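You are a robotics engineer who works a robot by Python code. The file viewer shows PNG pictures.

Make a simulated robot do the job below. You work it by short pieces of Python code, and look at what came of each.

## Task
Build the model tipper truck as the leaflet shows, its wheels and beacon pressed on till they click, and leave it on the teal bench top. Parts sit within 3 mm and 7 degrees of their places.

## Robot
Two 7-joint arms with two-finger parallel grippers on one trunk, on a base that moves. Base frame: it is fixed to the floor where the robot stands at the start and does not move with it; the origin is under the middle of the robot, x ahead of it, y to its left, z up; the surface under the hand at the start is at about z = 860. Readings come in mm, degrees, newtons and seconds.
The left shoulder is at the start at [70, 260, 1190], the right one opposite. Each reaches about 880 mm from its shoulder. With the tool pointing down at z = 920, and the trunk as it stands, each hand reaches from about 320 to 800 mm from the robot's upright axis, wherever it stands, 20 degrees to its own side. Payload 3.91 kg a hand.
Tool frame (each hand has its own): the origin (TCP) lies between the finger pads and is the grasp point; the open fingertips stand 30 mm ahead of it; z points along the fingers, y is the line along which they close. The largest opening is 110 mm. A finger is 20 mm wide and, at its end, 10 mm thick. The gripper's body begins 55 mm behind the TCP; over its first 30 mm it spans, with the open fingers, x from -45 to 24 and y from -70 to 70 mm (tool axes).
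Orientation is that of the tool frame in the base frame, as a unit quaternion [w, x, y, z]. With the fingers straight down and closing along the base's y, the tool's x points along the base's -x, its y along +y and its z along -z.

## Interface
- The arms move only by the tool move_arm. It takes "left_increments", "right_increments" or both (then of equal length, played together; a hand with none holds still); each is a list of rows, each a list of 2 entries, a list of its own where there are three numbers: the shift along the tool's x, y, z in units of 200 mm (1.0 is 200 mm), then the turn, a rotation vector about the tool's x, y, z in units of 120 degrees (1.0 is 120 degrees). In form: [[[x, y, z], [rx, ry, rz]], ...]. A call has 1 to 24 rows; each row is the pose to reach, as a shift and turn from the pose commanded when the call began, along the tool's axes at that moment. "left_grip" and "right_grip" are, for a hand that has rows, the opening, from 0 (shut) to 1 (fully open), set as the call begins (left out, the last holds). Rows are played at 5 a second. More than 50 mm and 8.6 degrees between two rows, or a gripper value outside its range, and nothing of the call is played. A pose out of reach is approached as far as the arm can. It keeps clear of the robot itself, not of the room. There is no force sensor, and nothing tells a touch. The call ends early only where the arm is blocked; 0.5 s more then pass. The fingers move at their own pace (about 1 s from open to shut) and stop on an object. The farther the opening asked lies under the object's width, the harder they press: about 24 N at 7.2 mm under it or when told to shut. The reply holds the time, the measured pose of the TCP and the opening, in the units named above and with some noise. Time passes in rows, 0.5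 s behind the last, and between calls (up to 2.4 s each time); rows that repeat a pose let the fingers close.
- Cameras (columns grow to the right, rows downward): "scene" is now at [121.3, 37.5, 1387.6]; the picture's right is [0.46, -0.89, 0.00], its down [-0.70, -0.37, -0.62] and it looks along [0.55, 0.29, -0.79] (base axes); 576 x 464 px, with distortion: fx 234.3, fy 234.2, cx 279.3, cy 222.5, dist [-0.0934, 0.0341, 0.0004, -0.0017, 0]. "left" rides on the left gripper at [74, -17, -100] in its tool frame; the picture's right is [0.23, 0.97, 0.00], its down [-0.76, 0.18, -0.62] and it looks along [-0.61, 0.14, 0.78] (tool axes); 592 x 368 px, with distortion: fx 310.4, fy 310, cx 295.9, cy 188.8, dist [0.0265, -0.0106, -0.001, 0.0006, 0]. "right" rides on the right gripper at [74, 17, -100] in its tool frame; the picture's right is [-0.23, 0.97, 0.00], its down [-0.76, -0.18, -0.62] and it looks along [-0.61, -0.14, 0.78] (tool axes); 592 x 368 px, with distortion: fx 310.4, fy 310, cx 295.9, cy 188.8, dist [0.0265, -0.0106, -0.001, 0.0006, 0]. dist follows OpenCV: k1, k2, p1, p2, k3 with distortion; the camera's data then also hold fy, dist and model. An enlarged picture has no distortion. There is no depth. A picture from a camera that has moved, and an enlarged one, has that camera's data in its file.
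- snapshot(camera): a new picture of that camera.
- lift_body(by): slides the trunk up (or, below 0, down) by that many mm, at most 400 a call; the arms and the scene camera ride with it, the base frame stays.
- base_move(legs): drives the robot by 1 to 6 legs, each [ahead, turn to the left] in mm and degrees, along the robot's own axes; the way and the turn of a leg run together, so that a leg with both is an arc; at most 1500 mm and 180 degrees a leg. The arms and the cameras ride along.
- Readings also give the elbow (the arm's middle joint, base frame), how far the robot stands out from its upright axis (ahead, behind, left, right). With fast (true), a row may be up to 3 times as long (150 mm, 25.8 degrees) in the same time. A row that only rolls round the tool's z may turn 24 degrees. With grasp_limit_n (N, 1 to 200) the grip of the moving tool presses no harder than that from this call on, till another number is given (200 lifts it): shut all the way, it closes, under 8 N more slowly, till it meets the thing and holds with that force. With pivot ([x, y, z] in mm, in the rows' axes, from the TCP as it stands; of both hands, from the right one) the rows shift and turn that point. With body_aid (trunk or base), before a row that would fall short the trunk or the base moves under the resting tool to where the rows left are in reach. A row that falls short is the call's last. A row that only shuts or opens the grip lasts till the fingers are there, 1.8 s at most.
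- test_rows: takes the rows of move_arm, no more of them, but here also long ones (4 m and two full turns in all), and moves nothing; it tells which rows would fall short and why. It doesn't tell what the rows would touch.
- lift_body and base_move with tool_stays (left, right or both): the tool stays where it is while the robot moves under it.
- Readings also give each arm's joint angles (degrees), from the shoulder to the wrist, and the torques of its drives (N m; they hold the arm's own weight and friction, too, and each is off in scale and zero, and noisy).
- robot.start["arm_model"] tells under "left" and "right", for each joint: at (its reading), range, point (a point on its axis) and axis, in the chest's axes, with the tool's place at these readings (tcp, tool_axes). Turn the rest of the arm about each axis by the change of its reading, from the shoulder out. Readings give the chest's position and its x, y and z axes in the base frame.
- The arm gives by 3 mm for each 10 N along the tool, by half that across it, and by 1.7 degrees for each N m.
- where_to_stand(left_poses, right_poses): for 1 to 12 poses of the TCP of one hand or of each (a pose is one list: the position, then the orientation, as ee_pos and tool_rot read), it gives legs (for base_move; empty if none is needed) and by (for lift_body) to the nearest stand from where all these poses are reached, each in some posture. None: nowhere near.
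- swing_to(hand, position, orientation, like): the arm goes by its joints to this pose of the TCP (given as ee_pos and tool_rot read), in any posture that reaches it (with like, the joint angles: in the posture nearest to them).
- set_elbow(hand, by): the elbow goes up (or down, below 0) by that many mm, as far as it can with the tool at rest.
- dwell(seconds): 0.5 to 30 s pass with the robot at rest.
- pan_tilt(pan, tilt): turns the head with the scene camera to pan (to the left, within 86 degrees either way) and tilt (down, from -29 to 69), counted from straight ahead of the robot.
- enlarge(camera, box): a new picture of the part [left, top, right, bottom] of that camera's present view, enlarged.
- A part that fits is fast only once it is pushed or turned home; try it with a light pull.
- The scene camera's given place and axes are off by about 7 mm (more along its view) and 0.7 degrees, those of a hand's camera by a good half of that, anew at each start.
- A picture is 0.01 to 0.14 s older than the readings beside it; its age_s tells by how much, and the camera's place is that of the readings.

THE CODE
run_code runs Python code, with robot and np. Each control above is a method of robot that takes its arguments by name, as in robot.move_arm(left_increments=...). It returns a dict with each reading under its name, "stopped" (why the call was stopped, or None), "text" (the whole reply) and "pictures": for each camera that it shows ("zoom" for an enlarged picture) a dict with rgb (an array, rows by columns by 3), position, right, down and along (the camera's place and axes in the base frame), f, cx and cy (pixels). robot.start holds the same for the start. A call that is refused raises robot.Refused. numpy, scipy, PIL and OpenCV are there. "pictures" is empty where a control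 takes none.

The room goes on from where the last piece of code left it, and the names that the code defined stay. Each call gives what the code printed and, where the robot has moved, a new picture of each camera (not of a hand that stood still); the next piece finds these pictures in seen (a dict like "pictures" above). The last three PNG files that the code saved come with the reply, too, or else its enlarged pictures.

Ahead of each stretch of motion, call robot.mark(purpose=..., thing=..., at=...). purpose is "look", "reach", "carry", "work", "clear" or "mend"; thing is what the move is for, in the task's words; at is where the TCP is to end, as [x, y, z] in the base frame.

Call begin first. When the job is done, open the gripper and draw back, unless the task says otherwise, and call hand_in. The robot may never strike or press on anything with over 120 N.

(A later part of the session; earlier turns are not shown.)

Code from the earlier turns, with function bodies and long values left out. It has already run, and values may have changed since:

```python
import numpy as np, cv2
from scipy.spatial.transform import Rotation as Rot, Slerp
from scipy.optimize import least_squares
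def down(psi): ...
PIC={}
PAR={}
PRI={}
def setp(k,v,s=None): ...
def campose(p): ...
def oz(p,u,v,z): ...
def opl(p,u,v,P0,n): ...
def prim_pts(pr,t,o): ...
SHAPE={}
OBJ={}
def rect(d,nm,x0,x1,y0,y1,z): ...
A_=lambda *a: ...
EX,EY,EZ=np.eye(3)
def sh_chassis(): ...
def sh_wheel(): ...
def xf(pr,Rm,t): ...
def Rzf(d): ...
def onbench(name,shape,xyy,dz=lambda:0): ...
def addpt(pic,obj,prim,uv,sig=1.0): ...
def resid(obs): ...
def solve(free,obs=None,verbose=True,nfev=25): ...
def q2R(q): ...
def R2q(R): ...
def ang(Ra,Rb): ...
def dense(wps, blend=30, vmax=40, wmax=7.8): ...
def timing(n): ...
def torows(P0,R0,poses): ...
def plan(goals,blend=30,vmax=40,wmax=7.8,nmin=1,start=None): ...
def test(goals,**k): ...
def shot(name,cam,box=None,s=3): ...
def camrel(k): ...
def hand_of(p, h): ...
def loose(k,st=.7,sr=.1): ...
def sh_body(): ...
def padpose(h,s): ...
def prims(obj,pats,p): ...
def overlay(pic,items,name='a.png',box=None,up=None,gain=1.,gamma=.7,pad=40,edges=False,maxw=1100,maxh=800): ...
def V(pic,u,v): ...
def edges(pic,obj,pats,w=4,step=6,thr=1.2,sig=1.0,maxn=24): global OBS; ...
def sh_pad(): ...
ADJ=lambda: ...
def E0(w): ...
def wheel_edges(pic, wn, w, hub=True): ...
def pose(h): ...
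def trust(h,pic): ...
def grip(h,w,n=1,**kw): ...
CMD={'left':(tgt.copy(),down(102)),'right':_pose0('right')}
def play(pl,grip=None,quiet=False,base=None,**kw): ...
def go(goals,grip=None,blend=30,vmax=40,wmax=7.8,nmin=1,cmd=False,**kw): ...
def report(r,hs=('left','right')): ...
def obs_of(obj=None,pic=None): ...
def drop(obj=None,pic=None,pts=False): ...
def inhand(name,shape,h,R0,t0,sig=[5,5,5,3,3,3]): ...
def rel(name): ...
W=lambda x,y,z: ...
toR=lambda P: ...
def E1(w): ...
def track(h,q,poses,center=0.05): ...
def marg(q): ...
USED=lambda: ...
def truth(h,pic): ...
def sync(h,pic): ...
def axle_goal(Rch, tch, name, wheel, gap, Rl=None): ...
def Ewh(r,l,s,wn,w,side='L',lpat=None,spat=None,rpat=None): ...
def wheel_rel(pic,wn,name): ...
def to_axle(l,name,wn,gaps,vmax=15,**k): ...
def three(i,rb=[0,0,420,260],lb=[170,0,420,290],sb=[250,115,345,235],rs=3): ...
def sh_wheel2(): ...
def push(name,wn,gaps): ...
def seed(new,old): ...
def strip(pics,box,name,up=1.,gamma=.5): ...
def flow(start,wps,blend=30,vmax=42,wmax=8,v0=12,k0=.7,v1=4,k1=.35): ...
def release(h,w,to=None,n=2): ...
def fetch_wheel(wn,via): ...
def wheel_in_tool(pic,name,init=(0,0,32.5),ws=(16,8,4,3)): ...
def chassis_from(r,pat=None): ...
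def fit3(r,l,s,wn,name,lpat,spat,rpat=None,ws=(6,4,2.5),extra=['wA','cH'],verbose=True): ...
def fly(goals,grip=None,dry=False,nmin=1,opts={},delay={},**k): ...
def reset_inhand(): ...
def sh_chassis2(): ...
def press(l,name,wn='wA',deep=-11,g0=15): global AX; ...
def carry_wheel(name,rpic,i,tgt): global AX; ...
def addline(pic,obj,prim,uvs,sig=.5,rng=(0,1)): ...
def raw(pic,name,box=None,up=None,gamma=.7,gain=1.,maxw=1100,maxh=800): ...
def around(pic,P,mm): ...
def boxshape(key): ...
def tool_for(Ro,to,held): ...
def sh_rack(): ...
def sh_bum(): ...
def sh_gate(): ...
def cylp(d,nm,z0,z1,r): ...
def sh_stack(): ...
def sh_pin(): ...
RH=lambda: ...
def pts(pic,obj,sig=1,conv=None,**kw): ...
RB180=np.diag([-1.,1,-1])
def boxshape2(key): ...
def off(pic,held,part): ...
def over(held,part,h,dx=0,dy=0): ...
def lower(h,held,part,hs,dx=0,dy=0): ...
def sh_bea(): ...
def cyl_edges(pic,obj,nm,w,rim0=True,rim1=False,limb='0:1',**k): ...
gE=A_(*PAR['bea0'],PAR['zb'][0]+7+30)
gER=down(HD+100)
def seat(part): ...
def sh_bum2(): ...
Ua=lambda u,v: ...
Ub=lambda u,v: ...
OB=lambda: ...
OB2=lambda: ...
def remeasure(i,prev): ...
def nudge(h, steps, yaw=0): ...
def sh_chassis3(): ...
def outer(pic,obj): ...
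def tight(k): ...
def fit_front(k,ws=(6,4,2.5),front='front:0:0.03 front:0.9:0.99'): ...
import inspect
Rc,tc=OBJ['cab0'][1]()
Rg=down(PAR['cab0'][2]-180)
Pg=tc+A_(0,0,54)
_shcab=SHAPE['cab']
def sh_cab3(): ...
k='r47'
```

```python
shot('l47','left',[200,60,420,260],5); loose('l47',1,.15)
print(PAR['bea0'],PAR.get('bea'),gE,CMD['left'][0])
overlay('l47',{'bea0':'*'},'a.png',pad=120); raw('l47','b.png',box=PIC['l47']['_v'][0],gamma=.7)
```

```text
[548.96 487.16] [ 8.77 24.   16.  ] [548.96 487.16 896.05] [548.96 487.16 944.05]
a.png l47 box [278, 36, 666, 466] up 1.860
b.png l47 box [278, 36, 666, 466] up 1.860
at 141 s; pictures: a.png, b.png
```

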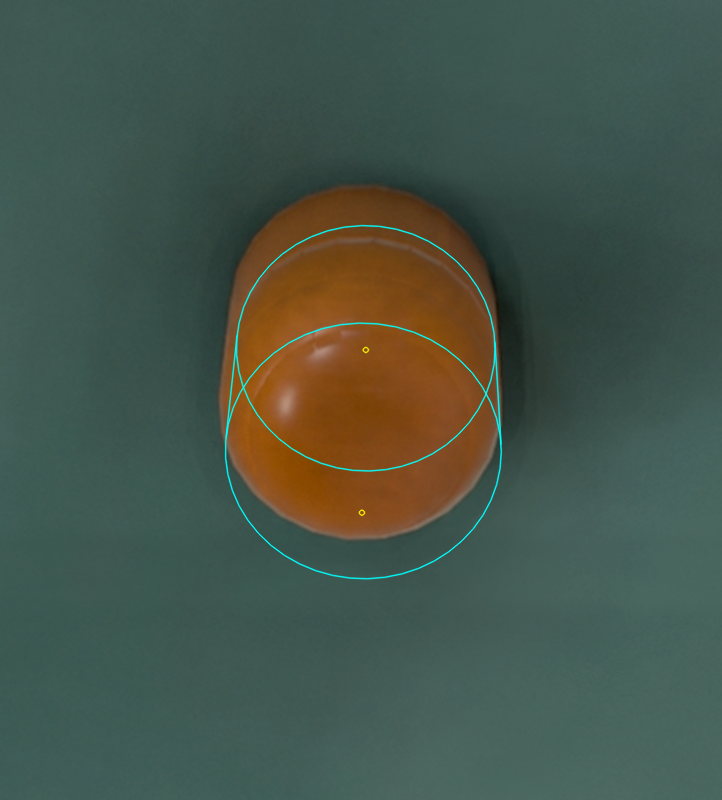

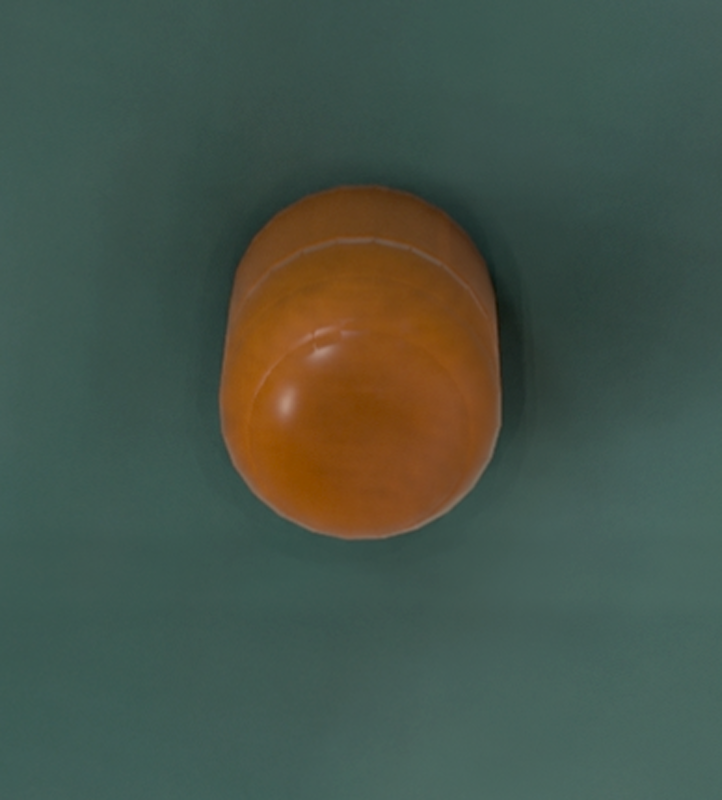

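```python
k='l47'
setp('bea',[8.9,23,16,8.5,8.0],[.5,3,3,3,1])
def sh_bea():
    r,h,hd,hs,r2=PAR['bea']; d={'top':('p',A_(0,0,h)),'o':('p',A_(0,0,0))}; cylp(d,'side',0.2,hd,r); d['seam']=('c',A_(0,0,hs),EX,EY,r); d['dome']=('c',A_(0,0,hd),EX,EY,r2); return d
SHAPE['bea']=sh_bea
print({(o['pic']) for o in obs_of('bea0')})
p=PIC[k]; drop('bea0',k)
X=oz(p,*V(k,360,185),859.2); o=campose(p)[0]; u=(X-o)[:2]; u/=np.linalg.norm(u); PAR['bea0']=X[:2]+u*8.9; print(PAR['bea0'])
PRI['adj_'+k]=(np.zeros(6),A_(.5,.5,.5,.05,.05,.05))
for w in (4,2.5):
    cyl_edges(k,'bea0','side',w,limb='0.1:0.8'); solve(['bea0','bea'],obs_of('bea0',k),False)
v=campose(p)[0]-A_(*PAR['bea0'],859); a=np.arctan2(v[1],v[0])/2/np.pi
addline(k,'bea0','seam',[V(k,*x) for x in [(360,239),(310,246),(410,246),(260,280),(460,277)]])
addline(k,'bea0','dome',[V(k,*x) for x in [(345,327),(290,347),(262,383),(470,383)]],sig=1.5)
solve(['bea0','bea'],obs_of('bea0',k))
overlay(k,{'bea0':'*'},'a.png',pad=60,edges=True)
for kk in ['s45']:
    pass
shot('s47b','scene',[205,190,250,235],6); overlay('s47b',{'bea0':'*'},'b.png',pad=80); raw('s47b','c.png',box=PIC['s47b']['_v'][0],gamma=.7)
```

```text
{'l0', 's4', 'l1'}
[547.   488.82]
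bea0 [547.35 489.06] +- [0.04 0.05]
bea [ 8.95 23.   17.68  9.1   6.82] +- [0.04 3.   0.83 0.14 0.26]
med px {'l47': 0.16}
a.png l47 box [334, 75, 607, 396] up 2.492
b.png s47b box [35, 35, 238, 246] up 3.791
c.png s47b box [35, 35, 238, 246] up 3.791
at 141 s; pictures: a.png, b.png, c.png
```

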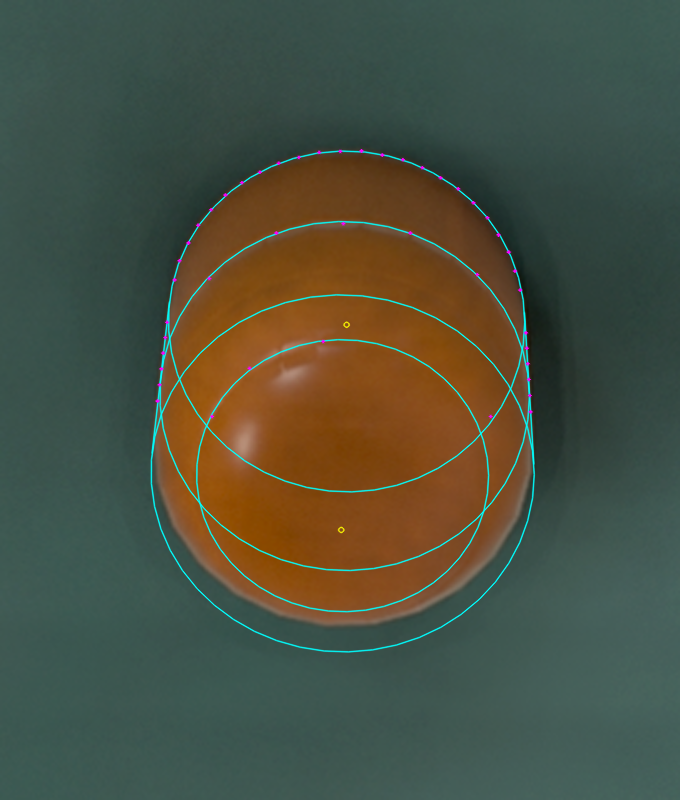

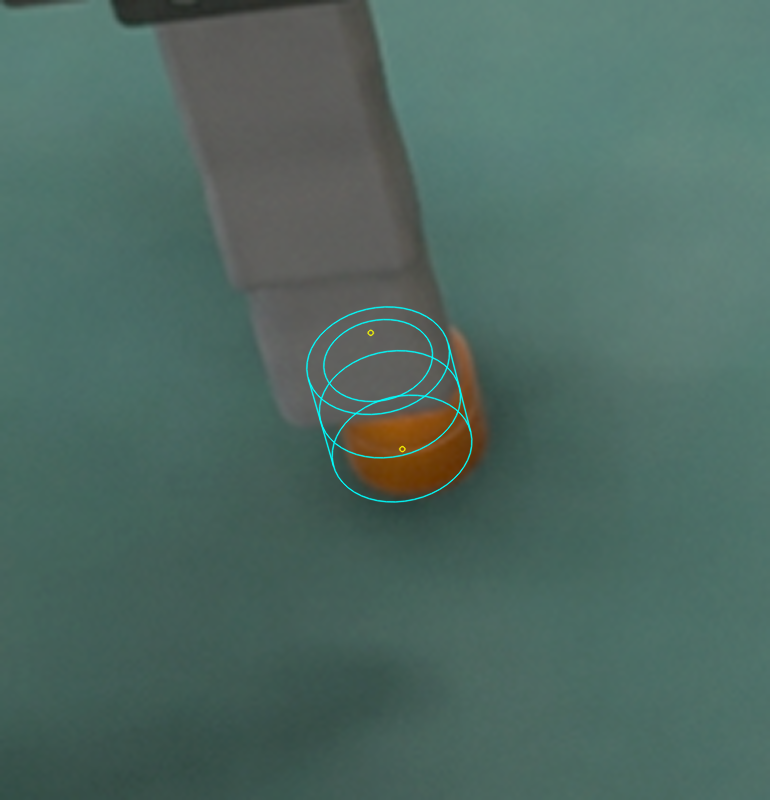

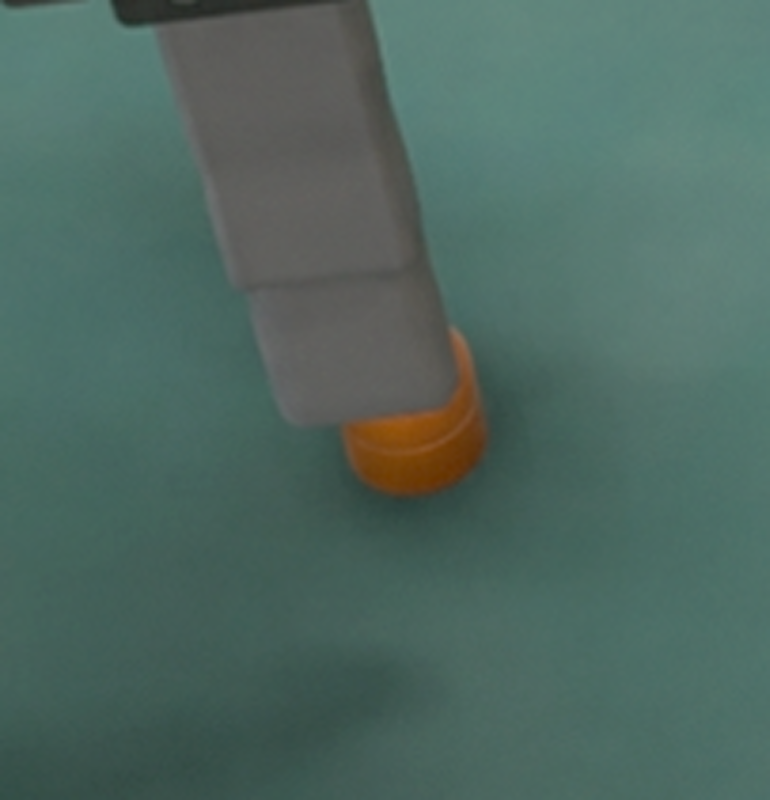

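```python
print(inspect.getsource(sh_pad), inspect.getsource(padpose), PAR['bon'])
sync('left','l47')
gE=A_(*PAR['bea0'],892.6)
Ph,Rh=over('cabH','cab',48)
P,Rm=CMD['right']
robot.mark(purpose='carry',thing='cab',at=[float(x) for x in over('cabH','cab',0)[0]])
fly({'right':[(P+A_(0,0,70),Rm),(Ph+A_(0,-60,6),Rh),(Ph,Rh)],'left':[(gE+A_(0,0,25),gER),(gE,gER)]},grip={'left':40},opts={'left':dict(vmax=8,v0=5,v1=2)},blend=40)
shot('r48','right',[130,0,470,270],3.4); loose('r48',2,.15)
shot('l48','left',[200,100,420,300],5); loose('l48',1,.15)
overlay('r48',{'cabH':'top[FB] vB* botB stud* we[B]*','tr':'cab* hole* xs* top?'},'a.png',box=[0,0,1160,930])
overlay('l48',{'bea0':'*'},'b.png',pad=200)
```

```text
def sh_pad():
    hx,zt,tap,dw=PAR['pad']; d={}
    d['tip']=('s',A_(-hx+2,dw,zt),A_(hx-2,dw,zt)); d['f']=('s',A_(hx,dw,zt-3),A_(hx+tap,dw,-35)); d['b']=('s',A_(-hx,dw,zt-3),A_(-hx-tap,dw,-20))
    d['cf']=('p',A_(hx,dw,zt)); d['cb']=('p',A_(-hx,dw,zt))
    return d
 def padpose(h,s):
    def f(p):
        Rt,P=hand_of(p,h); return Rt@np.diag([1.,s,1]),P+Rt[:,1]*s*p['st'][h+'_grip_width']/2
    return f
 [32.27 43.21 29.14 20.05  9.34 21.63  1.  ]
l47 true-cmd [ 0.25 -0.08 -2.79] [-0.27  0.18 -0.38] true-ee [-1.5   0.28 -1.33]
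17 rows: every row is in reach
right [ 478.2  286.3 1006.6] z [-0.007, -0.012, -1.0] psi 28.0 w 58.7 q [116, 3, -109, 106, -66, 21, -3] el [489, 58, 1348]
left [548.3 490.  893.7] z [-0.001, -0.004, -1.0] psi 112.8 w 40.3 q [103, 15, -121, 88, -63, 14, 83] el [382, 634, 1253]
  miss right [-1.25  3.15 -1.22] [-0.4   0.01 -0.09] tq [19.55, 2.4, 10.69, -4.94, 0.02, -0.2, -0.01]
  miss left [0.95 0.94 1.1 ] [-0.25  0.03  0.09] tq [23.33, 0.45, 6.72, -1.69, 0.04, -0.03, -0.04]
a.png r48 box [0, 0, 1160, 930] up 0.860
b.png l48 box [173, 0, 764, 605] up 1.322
at 145 s; pictures: scene, right, left, a.png, b.png
```

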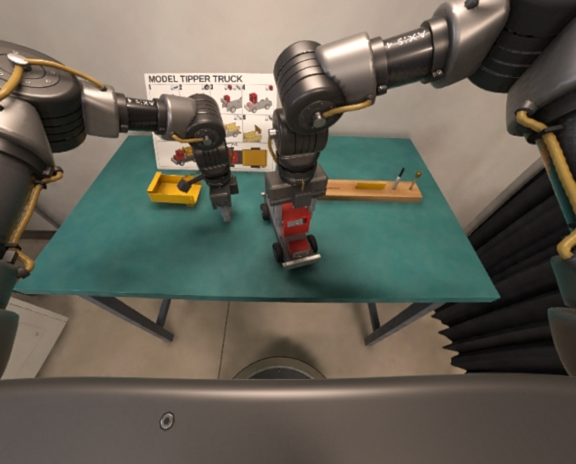

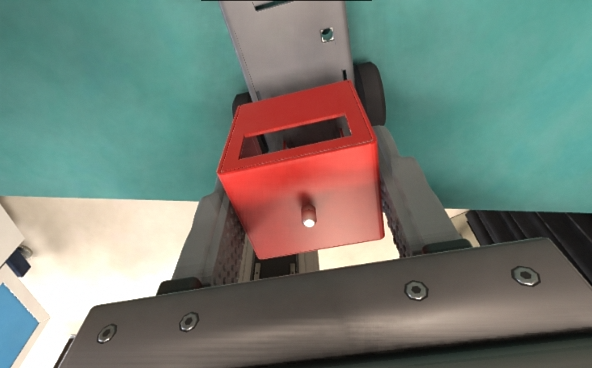

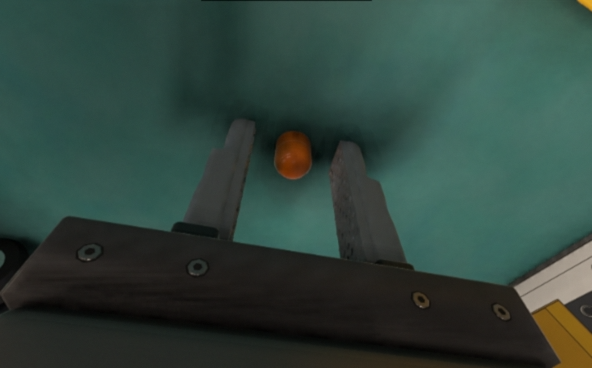

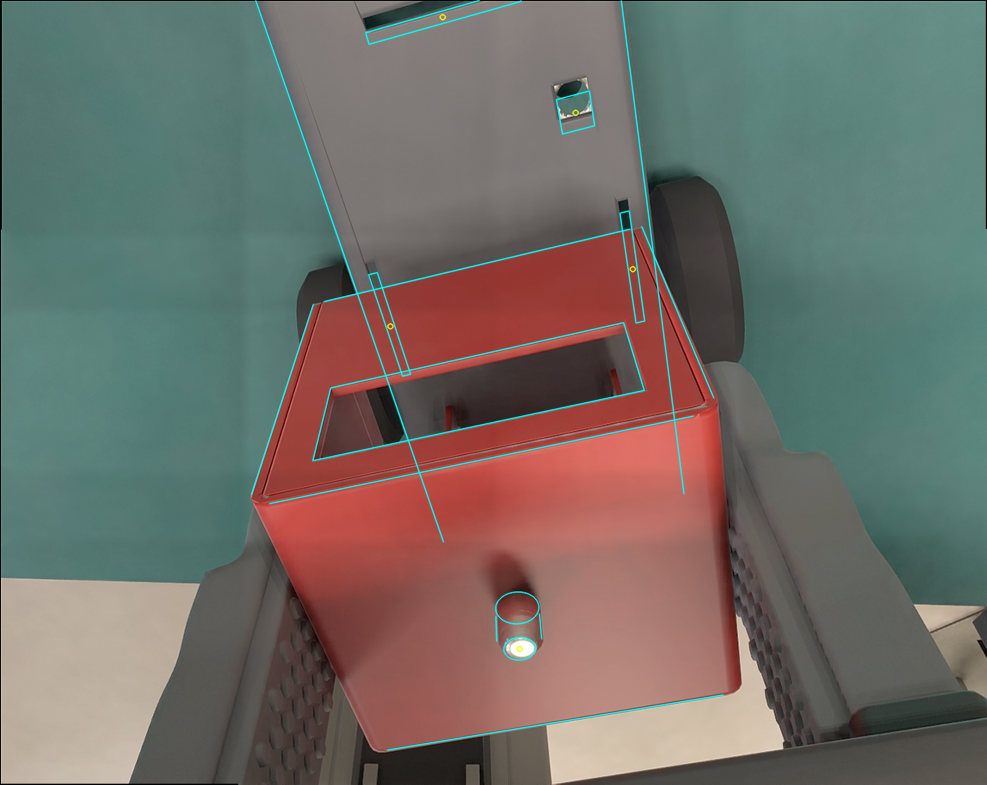

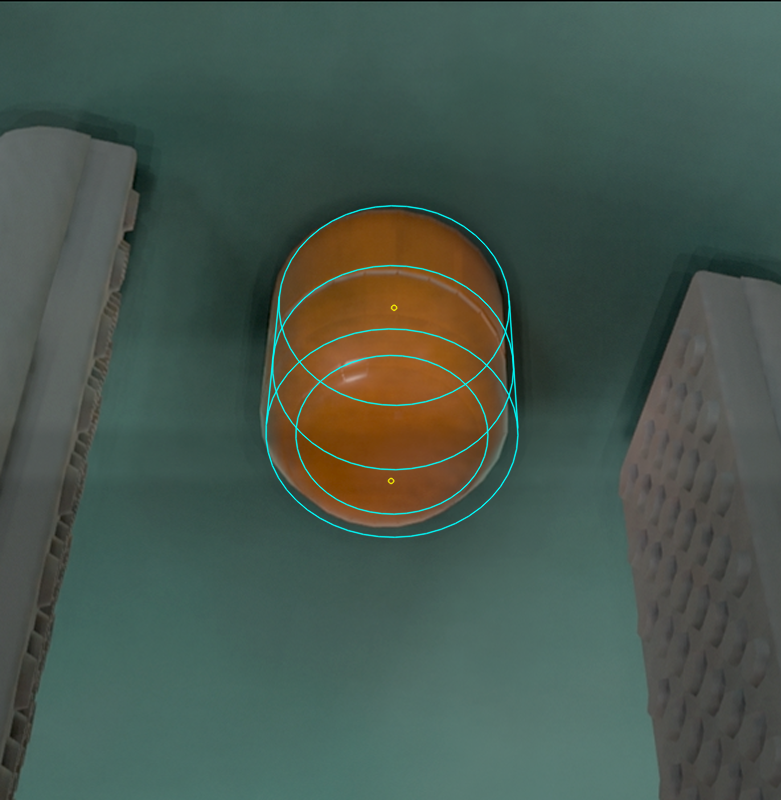

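```python
k='r48'
pts(k,'tr',2,hole=(572,98))
tight(k); solve(['adj_'+k],obs_of('tr',k),False)
b=outer(k,'tr')
for w in (6,4,2.5):
    edges(k,'tr',f"{b['R']}:0.47:0.68 {b['L']}:0.47:0.64",w,step=5); edges(k,'tr','hole_? cabL_b cabR_b cabL_l:0.85:1 cabL_r:0:0.15 xs_f xs_b',w,step=3); drop('tr',k,pts=True); solve(['adj_'+k],obs_of('tr',k),False)
print(PAR['adj_'+k]); off(k,'cabH','cab')
overlay(k,{'tr':f"cab* hole* xs* {b['R']} {b['L']}"},'a.png',box=[280,0,800,380],edges=True); raw(k,'b.png',box=[280,0,800,380],gamma=.7)
```

```text
[ 0.56  2.41  0.78  0.    0.   -0.02]
cab off seat: fwd 0.10 left -2.23 up 47.09 | roll 0.16 pitch -0.23 yaw -0.22
a.png r48 box [280, 0, 800, 380] up 2.105
b.png r48 box [280, 0, 800, 380] up 2.105
at 145 s; pictures: a.png, b.png
```

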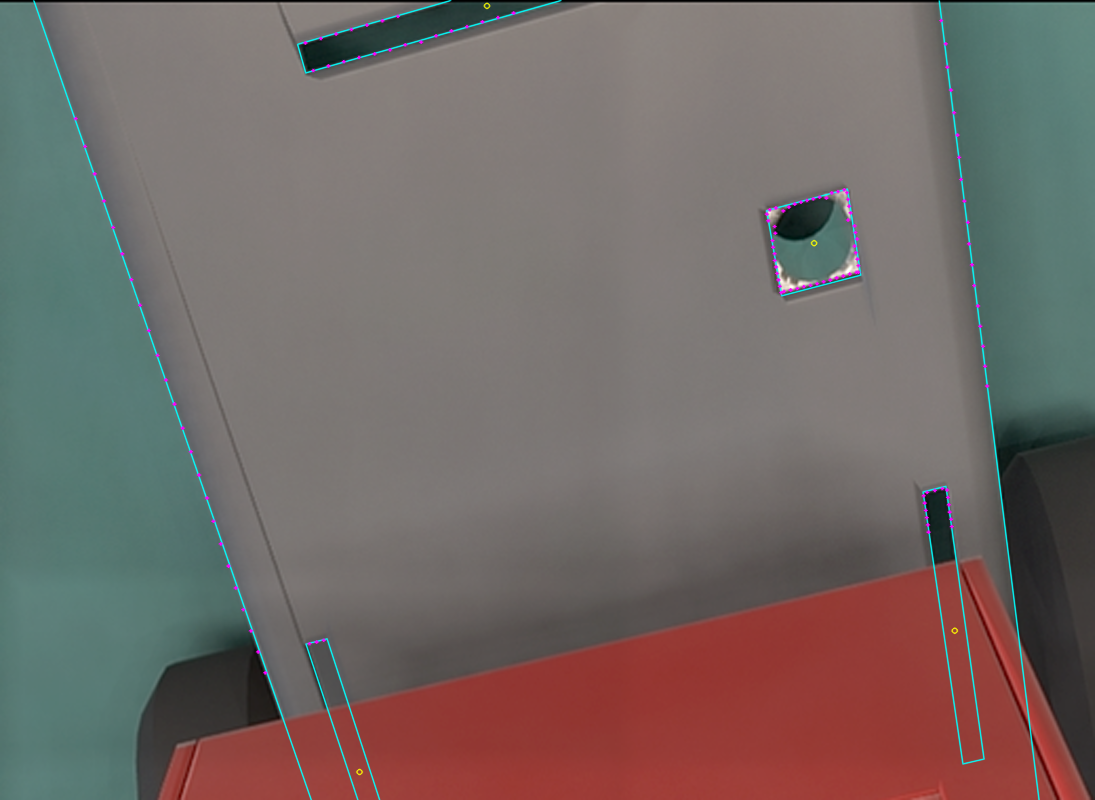

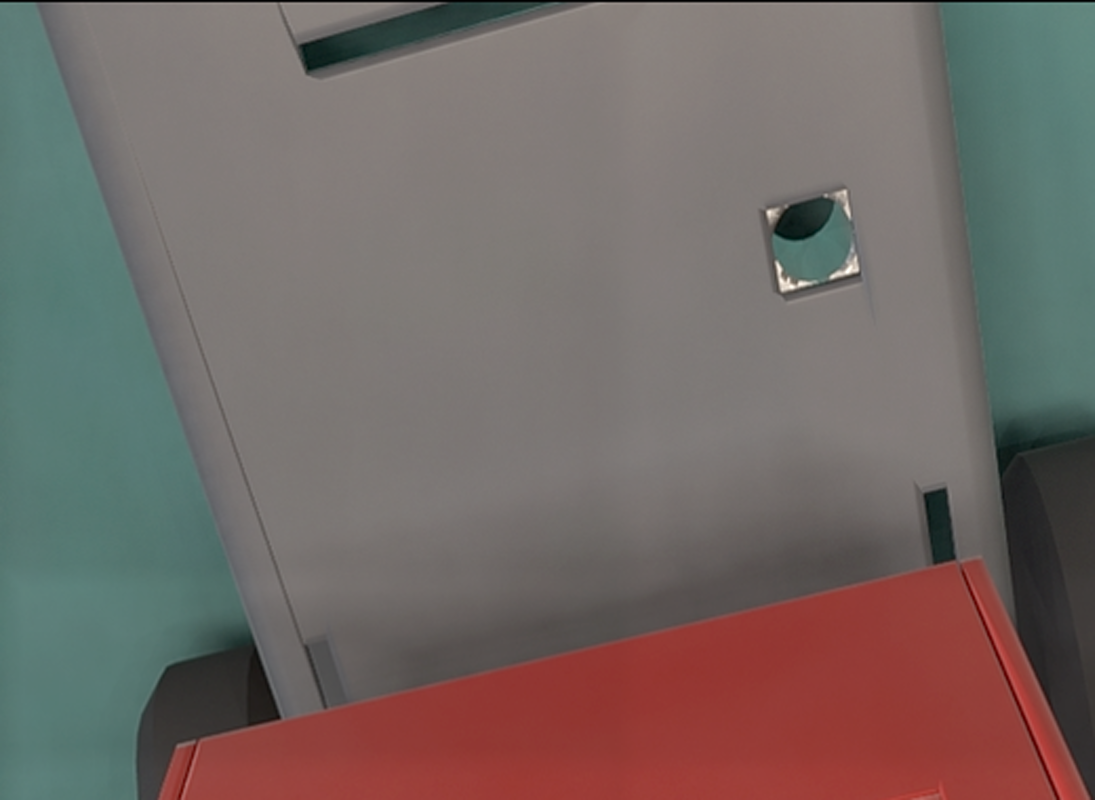

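```python
k='l48'; PRI['adj_'+k]=(np.zeros(6),A_(2,2,2,.05,.05,.05))
for w in (5,3):
    cyl_edges(k,'bea0','side',w,limb='0.1:0.7'); solve(['adj_'+k],obs_of('bea0',k),False)
print(PAR['adj_'+k]); truth('left',k)
sync('right','r48')
hs=[43,37,31,26,21.5,18,15.5,13.5,12.2,11.3]
pl={'right':[over('cabH','cab',z,-0.1*min(1,(z-11)/5),0) for z in hs],'left':[CMD['left']]*len(hs)}
play(pl,{'left':0},base={h:CMD[h] for h in pl})
def remeasure2(k,h,box,s):
    shot(k,h,box,s); loose(k,2,.15)
    def f(x):
        PAR['adj_'+k][:]=x; Rt,P=hand_of(PIC[k],h); return np.r_[P-CMD[h][0],np.degrees(Rot.from_matrix(Rt@CMD[h][1].T).as_rotvec())*3]
    least_squares(f,np.zeros(6)); return k
k=remeasure2('r49','right',[170,0,450,200],4)
overlay(k,{'cabH':'top[FB] vB* botB stud* we[B]*','tr':'cab* hole* xs* top?'},'a.png',box=[0,0,1110,790])
```

```text
[ 0.57 -0.32  0.2   0.   -0.   -0.  ]
l48 true-cmd [-0.32  1.32  0.33] [-0.14  0.09  0.06] true-ee [-1.27  0.38 -0.77]
r48 true-cmd [-1.02  2.15 -0.91] [-0.25  0.13 -0.22] true-ee [ 0.23 -1.    0.31]
right [480.5 283.6 970.7] z [-0.0, -0.006, -1.0] psi 28.5 w 58.7 q [112, 3, -111, 106, -65, 16, -3] el [495, 63, 1320]
left [548.6 489.7 893.6] z [-0.003, -0.001, -1.0] psi 112.8 w 16.9 q [103, 15, -121, 87, -63, 14, 83] el [385, 629, 1253]
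  miss right [ 1.05  0.45 -0.42] [-0.06 -0.38  0.39] tq [19.69, 1.69, 10.6, -4.62, -0.22, -0.18, 0.15]
  miss left [1.25 0.64 1.  ] [-0.03  0.16  0.09] tq [23.79, 0.16, 6.52, -1.74, -0.02, -0.01, -0.03]
a.png r49 box [0, 0, 1110, 790] up 0.991
at 147 s; pictures: scene, right, left, a.png
```

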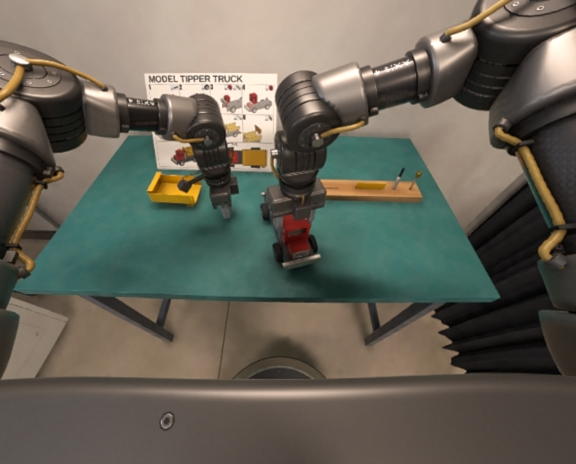

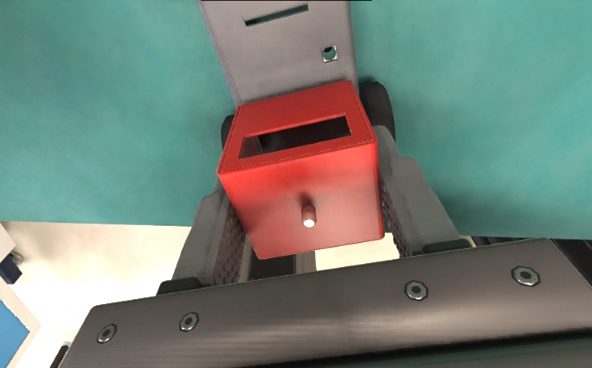

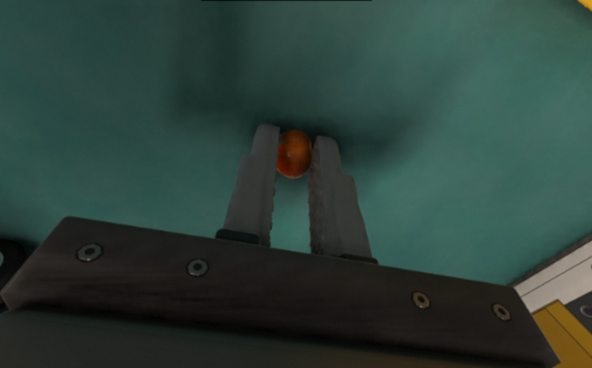

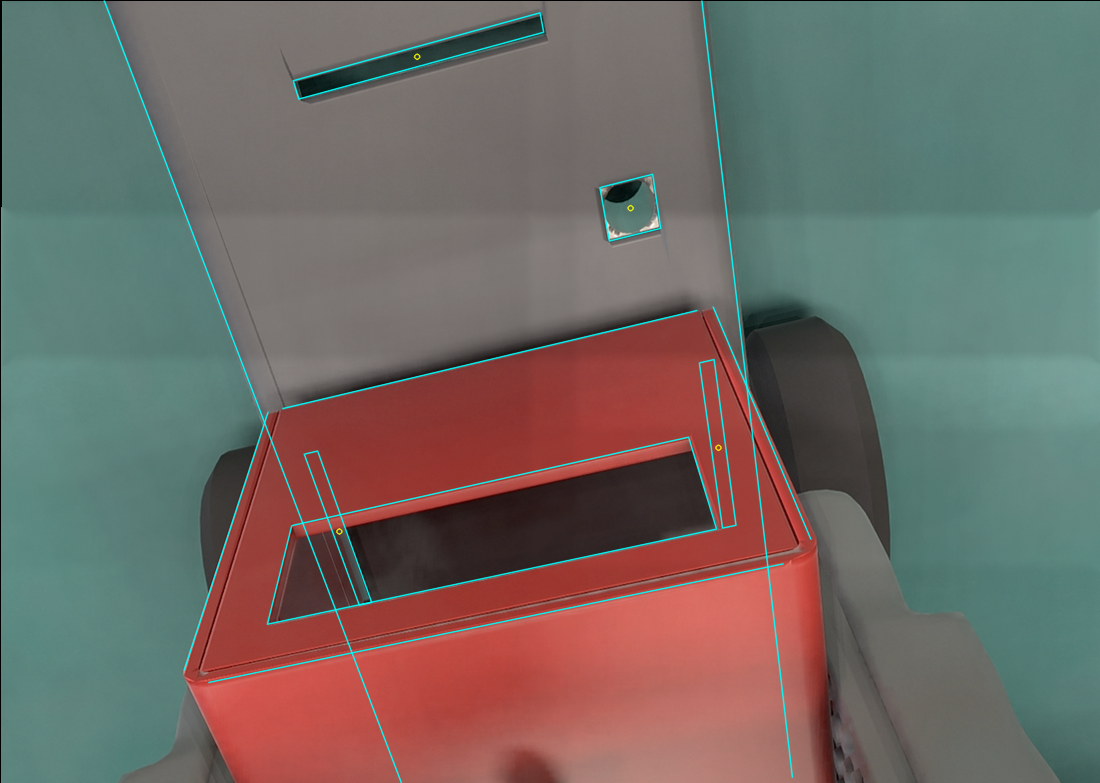

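```python
def fit_mid(k,held='cabH',part='cab',ws=(6,4,2.5)):
    tight(k); drop('tr',k); b=outer(k,'tr')
    for w in ws:
        edges(k,'tr',f"{b['R']}:0.42:0.62 {b['L']}:0.42:0.60",w,step=5); edges(k,'tr','hole_? xs_f xs_b xs_l xs_r',w,step=3); solve(['adj_'+k],obs_of('tr',k),False)
    print(k,PAR['adj_'+k]); return off(k,held,part)
d=fit_mid(k); b=outer(k,'tr')
overlay(k,{'cabH':'botB we[B]* vB*','tr':f"cabR* hole* xs* {b['R']} {b['L']}"},'a.png',box=[100,0,850,660],edges=True)
raw(k,'b.png',box=[250,480,450,650],gamma=.5)
```

```text
r49 [-1.61  2.42  0.03 -0.01  0.01 -0.08]
cab off seat: fwd -0.31 left 0.19 up 12.21 | roll 0.26 pitch 0.23 yaw 0.32
a.png r49 box [100, 0, 850, 660] up 1.212
b.png r49 box [250, 480, 450, 650] up 4.706
at 147 s; pictures: a.png, b.png
```

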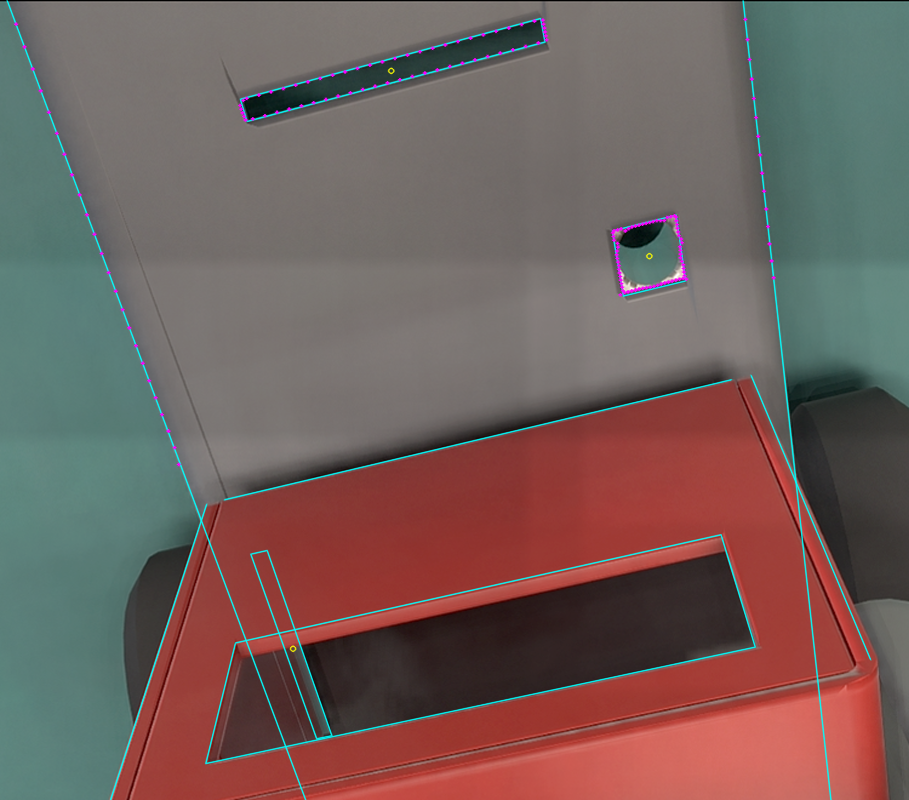

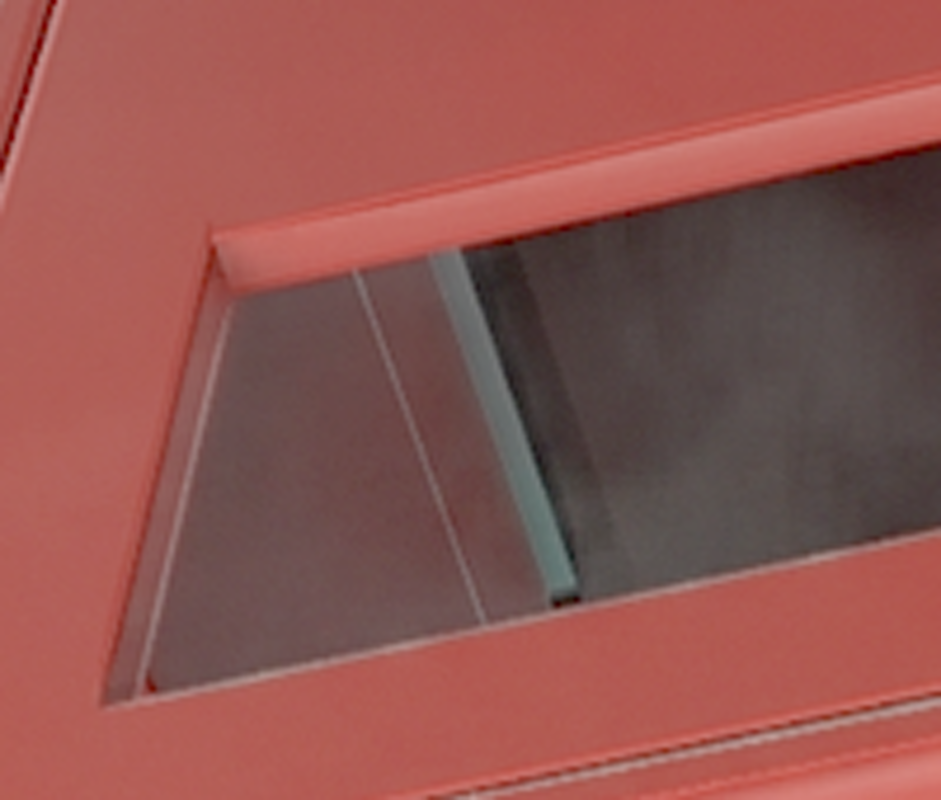

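```python
nudge('right',[(0.15,-0.1,-1),(0.25,-0.15,-2),(0.3,-0.15,-3),(0.3,-0.15,-4),(0.3,-0.15,-5.2)],yaw=-0.2)
k=remeasure2('r50','right',[170,0,450,200],4); d=fit_mid(k); b=outer(k,'tr')
overlay(k,{'cabH':'botB we[B]* vB*','tr':f"cabR* hole* xs* {b['R']} {b['L']}"},'a.png',box=[100,0,850,660],edges=True)
```

```text
right [478.4 284.5 968.9] z [0.001, -0.006, -1.0] psi 27.9 w 58.7 q [112, 3, -111, 106, -65, 16, -2] el [502, 62, 1318]
  miss right [-0.72  1.36  2.98] [-0.04 -0.49  0.  ] tq [18.09, 1.78, 9.68, -3.56, -0.14, -0.26, 0.23]
r50 [-0.64  2.49  1.93 -0.01  0.   -0.06]
cab off seat: fwd -0.30 left -0.55 up 9.54 | roll 0.21 pitch 0.35 yaw -0.11
a.png r50 box [100, 0, 850, 660] up 1.212
at 148 s; pictures: scene, a.png
```

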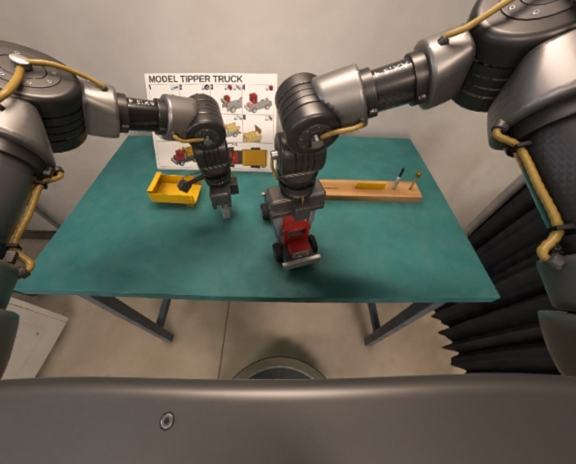

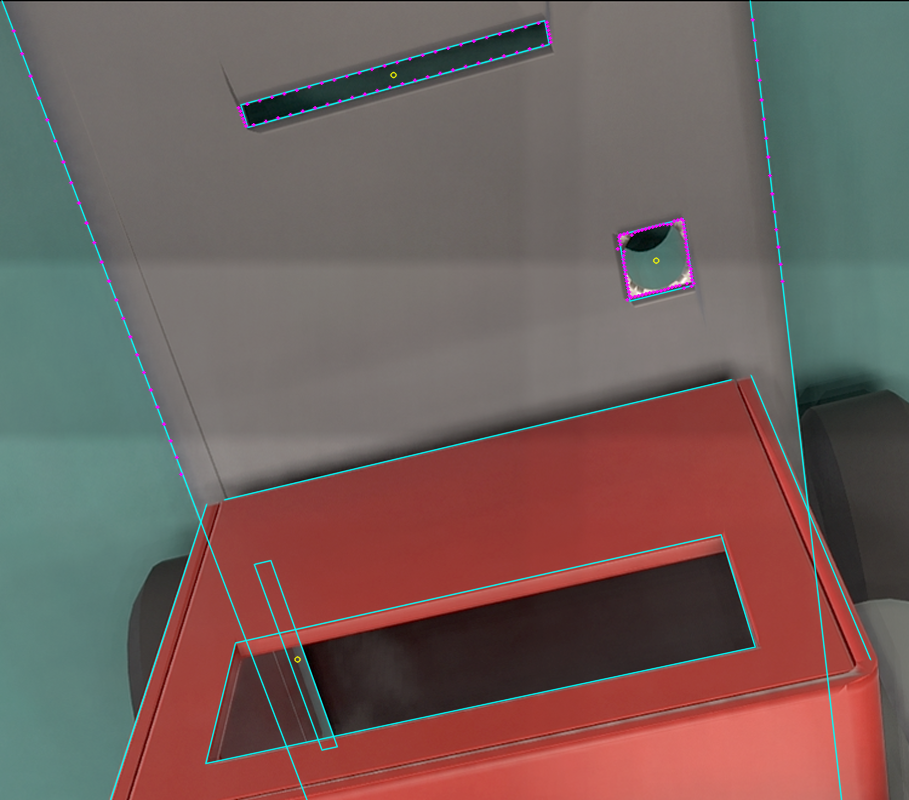

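```python
shot('r50z','right',[232,115,302,165],6); PIC['r50z']['adj']='adj_r50'
raw('r50z','a.png',gamma=.5)
overlay('r50z',{'cabH':'itab*R ibotR','tr':'cabR*'},'b.png',box=[0,0,PIC['r50z']['rgb'].shape[1],PIC['r50z']['rgb'].shape[0]],gamma=.5)
shot('s50','scene',[272,205,322,265],6); raw('s50','c.png',gamma=.6)
```

```text
a.png r50z box [0, 0, 586, 369] up 1.877
b.png r50z box [0, 0, 586, 369] up 1.877
c.png s50 box [0, 0, 587, 469] up 1.706
at 148 s; pictures: a.png, b.png, c.png
```

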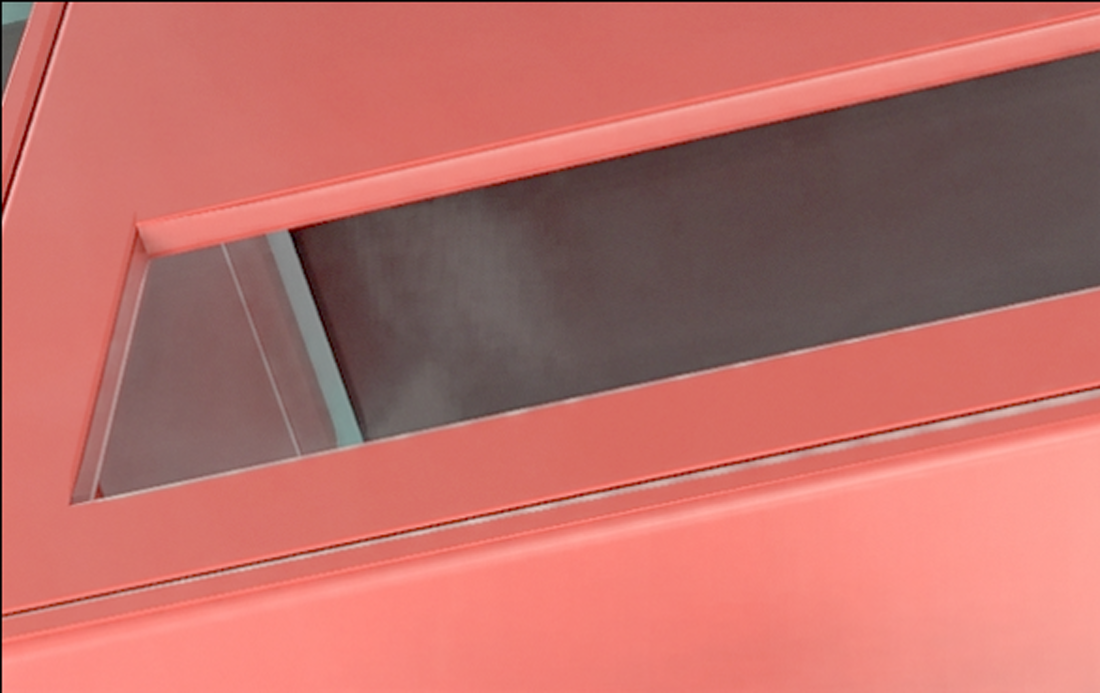

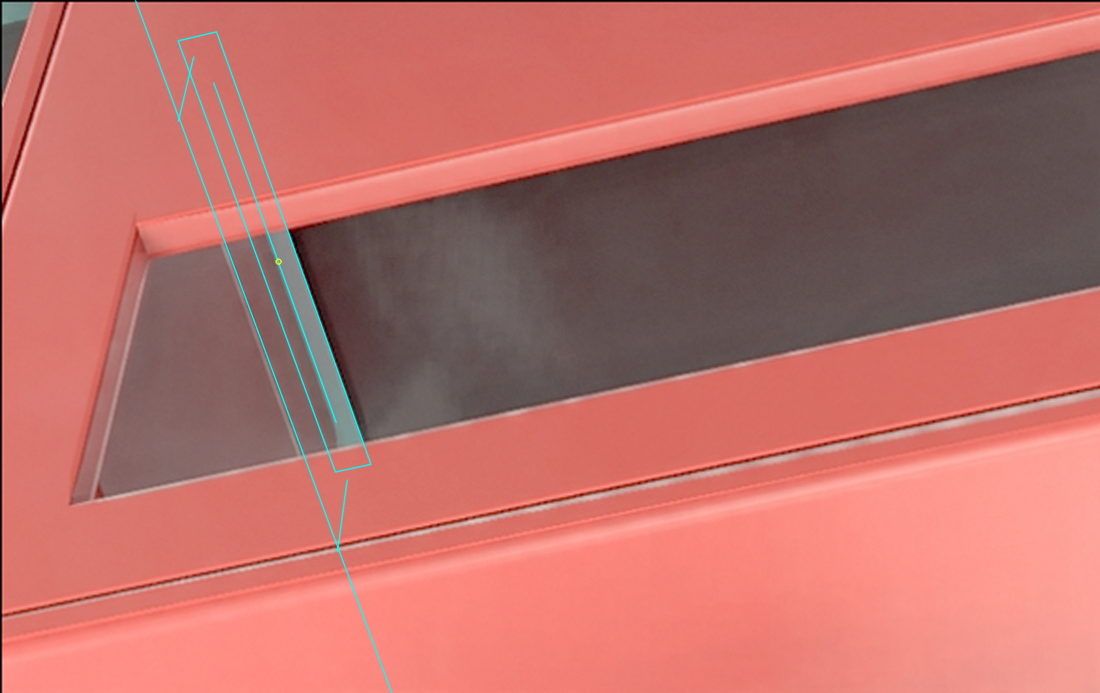

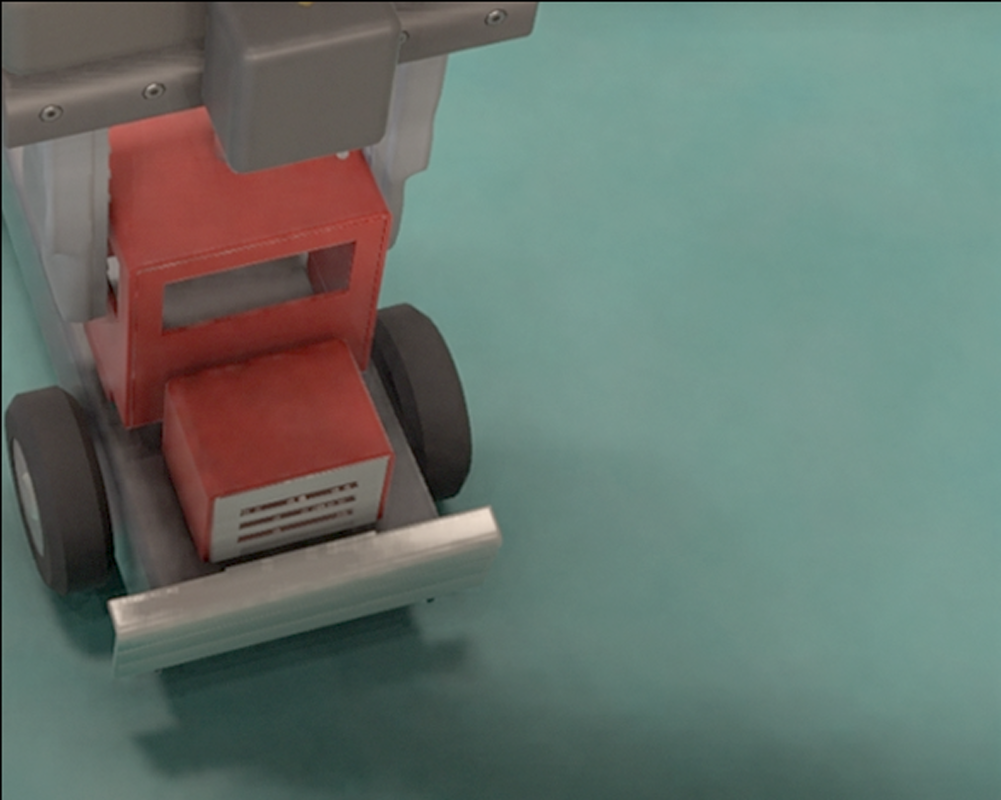

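```python
nudge('right',[(0.05,0.4,0.9),(0.1,0.8,1.0),(0.1,0.95,0.4),(0.1,0.95,0.0)])
k=remeasure2('r51','right',[170,0,450,200],4); d=fit_mid(k); b=outer(k,'tr')
shot('r51z','right',[232,115,302,165],6); PIC['r51z']['adj']='adj_r51'
raw('r51z','a.png',gamma=.5)
```

```text
right [479.5 283.5 966.6] z [-0.0, -0.008, -1.0] psi 27.9 w 58.7 q [112, 3, -111, 107, -65, 16, -2] el [501, 62, 1321]
  miss right [0.02 1.24 0.68] [-0.17 -0.41 -0.02] tq [19.43, 1.96, 10.49, -4.29, -0.17, -0.23, 0.17]
r51 [-0.7   0.92  3.11  0.01  0.01 -0.06]
cab off seat: fwd 0.79 left 0.51 up 5.02 | roll 0.27 pitch 0.27 yaw -0.12
a.png r51z box [0, 0, 586, 369] up 1.877
at 149 s; pictures: scene, a.png
```

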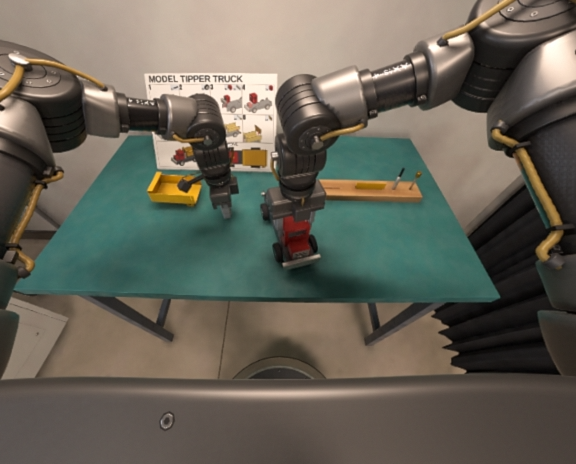

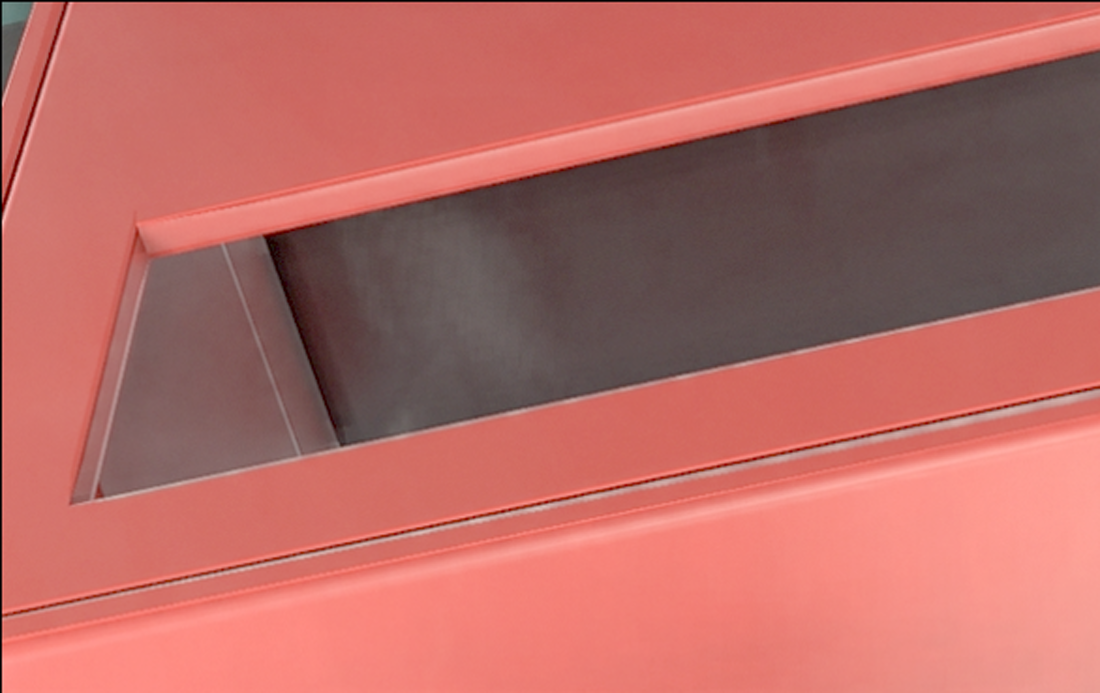

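```python
d=fit_mid(k,ws=(9,6,4,2.5))
overlay(k,{'cabH':'botB we[B]* vB*','tr':f"cabR* hole* xs* {b['R']} {b['L']}"},'a.png',box=[100,0,850,660],edges=True)
```

```text
r51 [-0.98  2.29  0.86 -0.01  0.   -0.02]
cab off seat: fwd 0.45 left 0.27 up 7.66 | roll 0.28 pitch 0.25 yaw -0.16
a.png r51 box [100, 0, 850, 660] up 1.212
at 149 s; pictures: a.png
```

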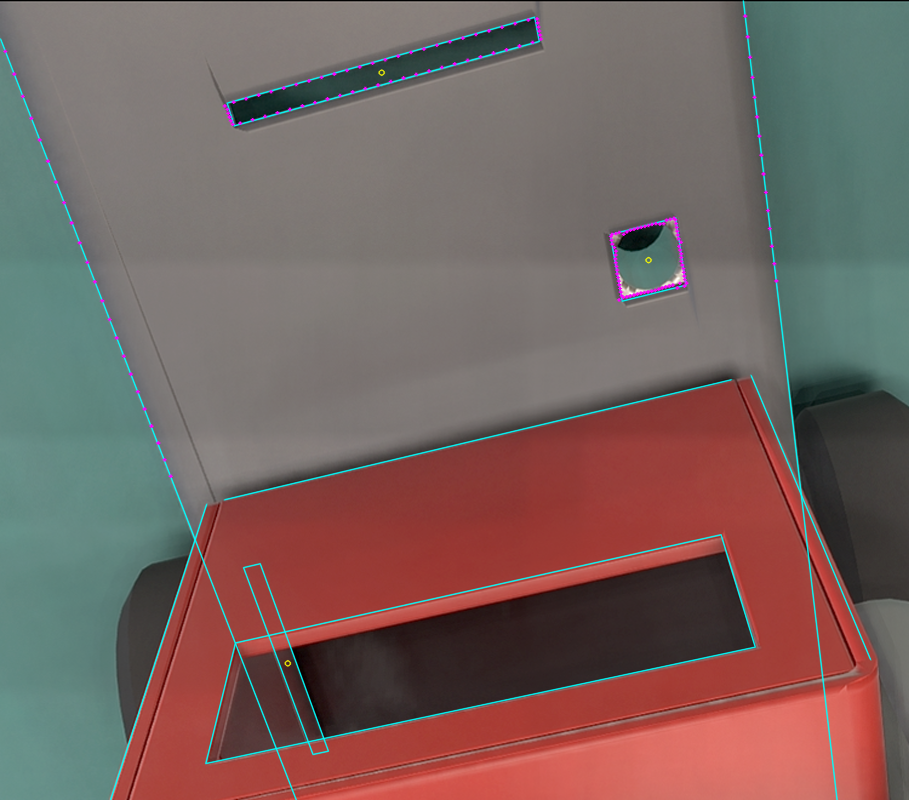

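```python
nudge('right',[(-0.1,-0.1,-1),(-0.2,-0.15,-2.4),(-0.2,-0.15,-4),(-0.2,-0.15,-5.6),(-0.2,-0.15,-7),(-0.2,-0.15,-8)])
k=remeasure2('r52','right',[170,0,450,200],4); d=fit_mid(k,ws=(12,9,6,4,2.5)); b=outer(k,'tr')
overlay(k,{'cabH':'botB we[B]* vB*','tr':f"cabR* hole* xs* {b['R']} {b['L']}"},'a.png',box=[100,0,850,660],edges=True)
```

```text
right [478.6 284.  960.1] z [-0.0, -0.006, -1.0] psi 27.9 w 58.7 q [111, 3, -112, 106, -65, 15, -3] el [500, 60, 1314]
  miss right [-0.98  1.51  2.18] [-0.06 -0.38 -0.02] tq [18.3, 2.14, 9.86, -3.24, -0.06, -0.3, 0.16]
r52 [-0.45  2.73  1.22 -0.    0.01 -0.15]
cab off seat: fwd -0.39 left 0.19 up 0.52 | roll 0.08 pitch 0.40 yaw -0.13
a.png r52 box [100, 0, 850, 660] up 1.212
at 151 s; pictures: scene, right, a.png
```

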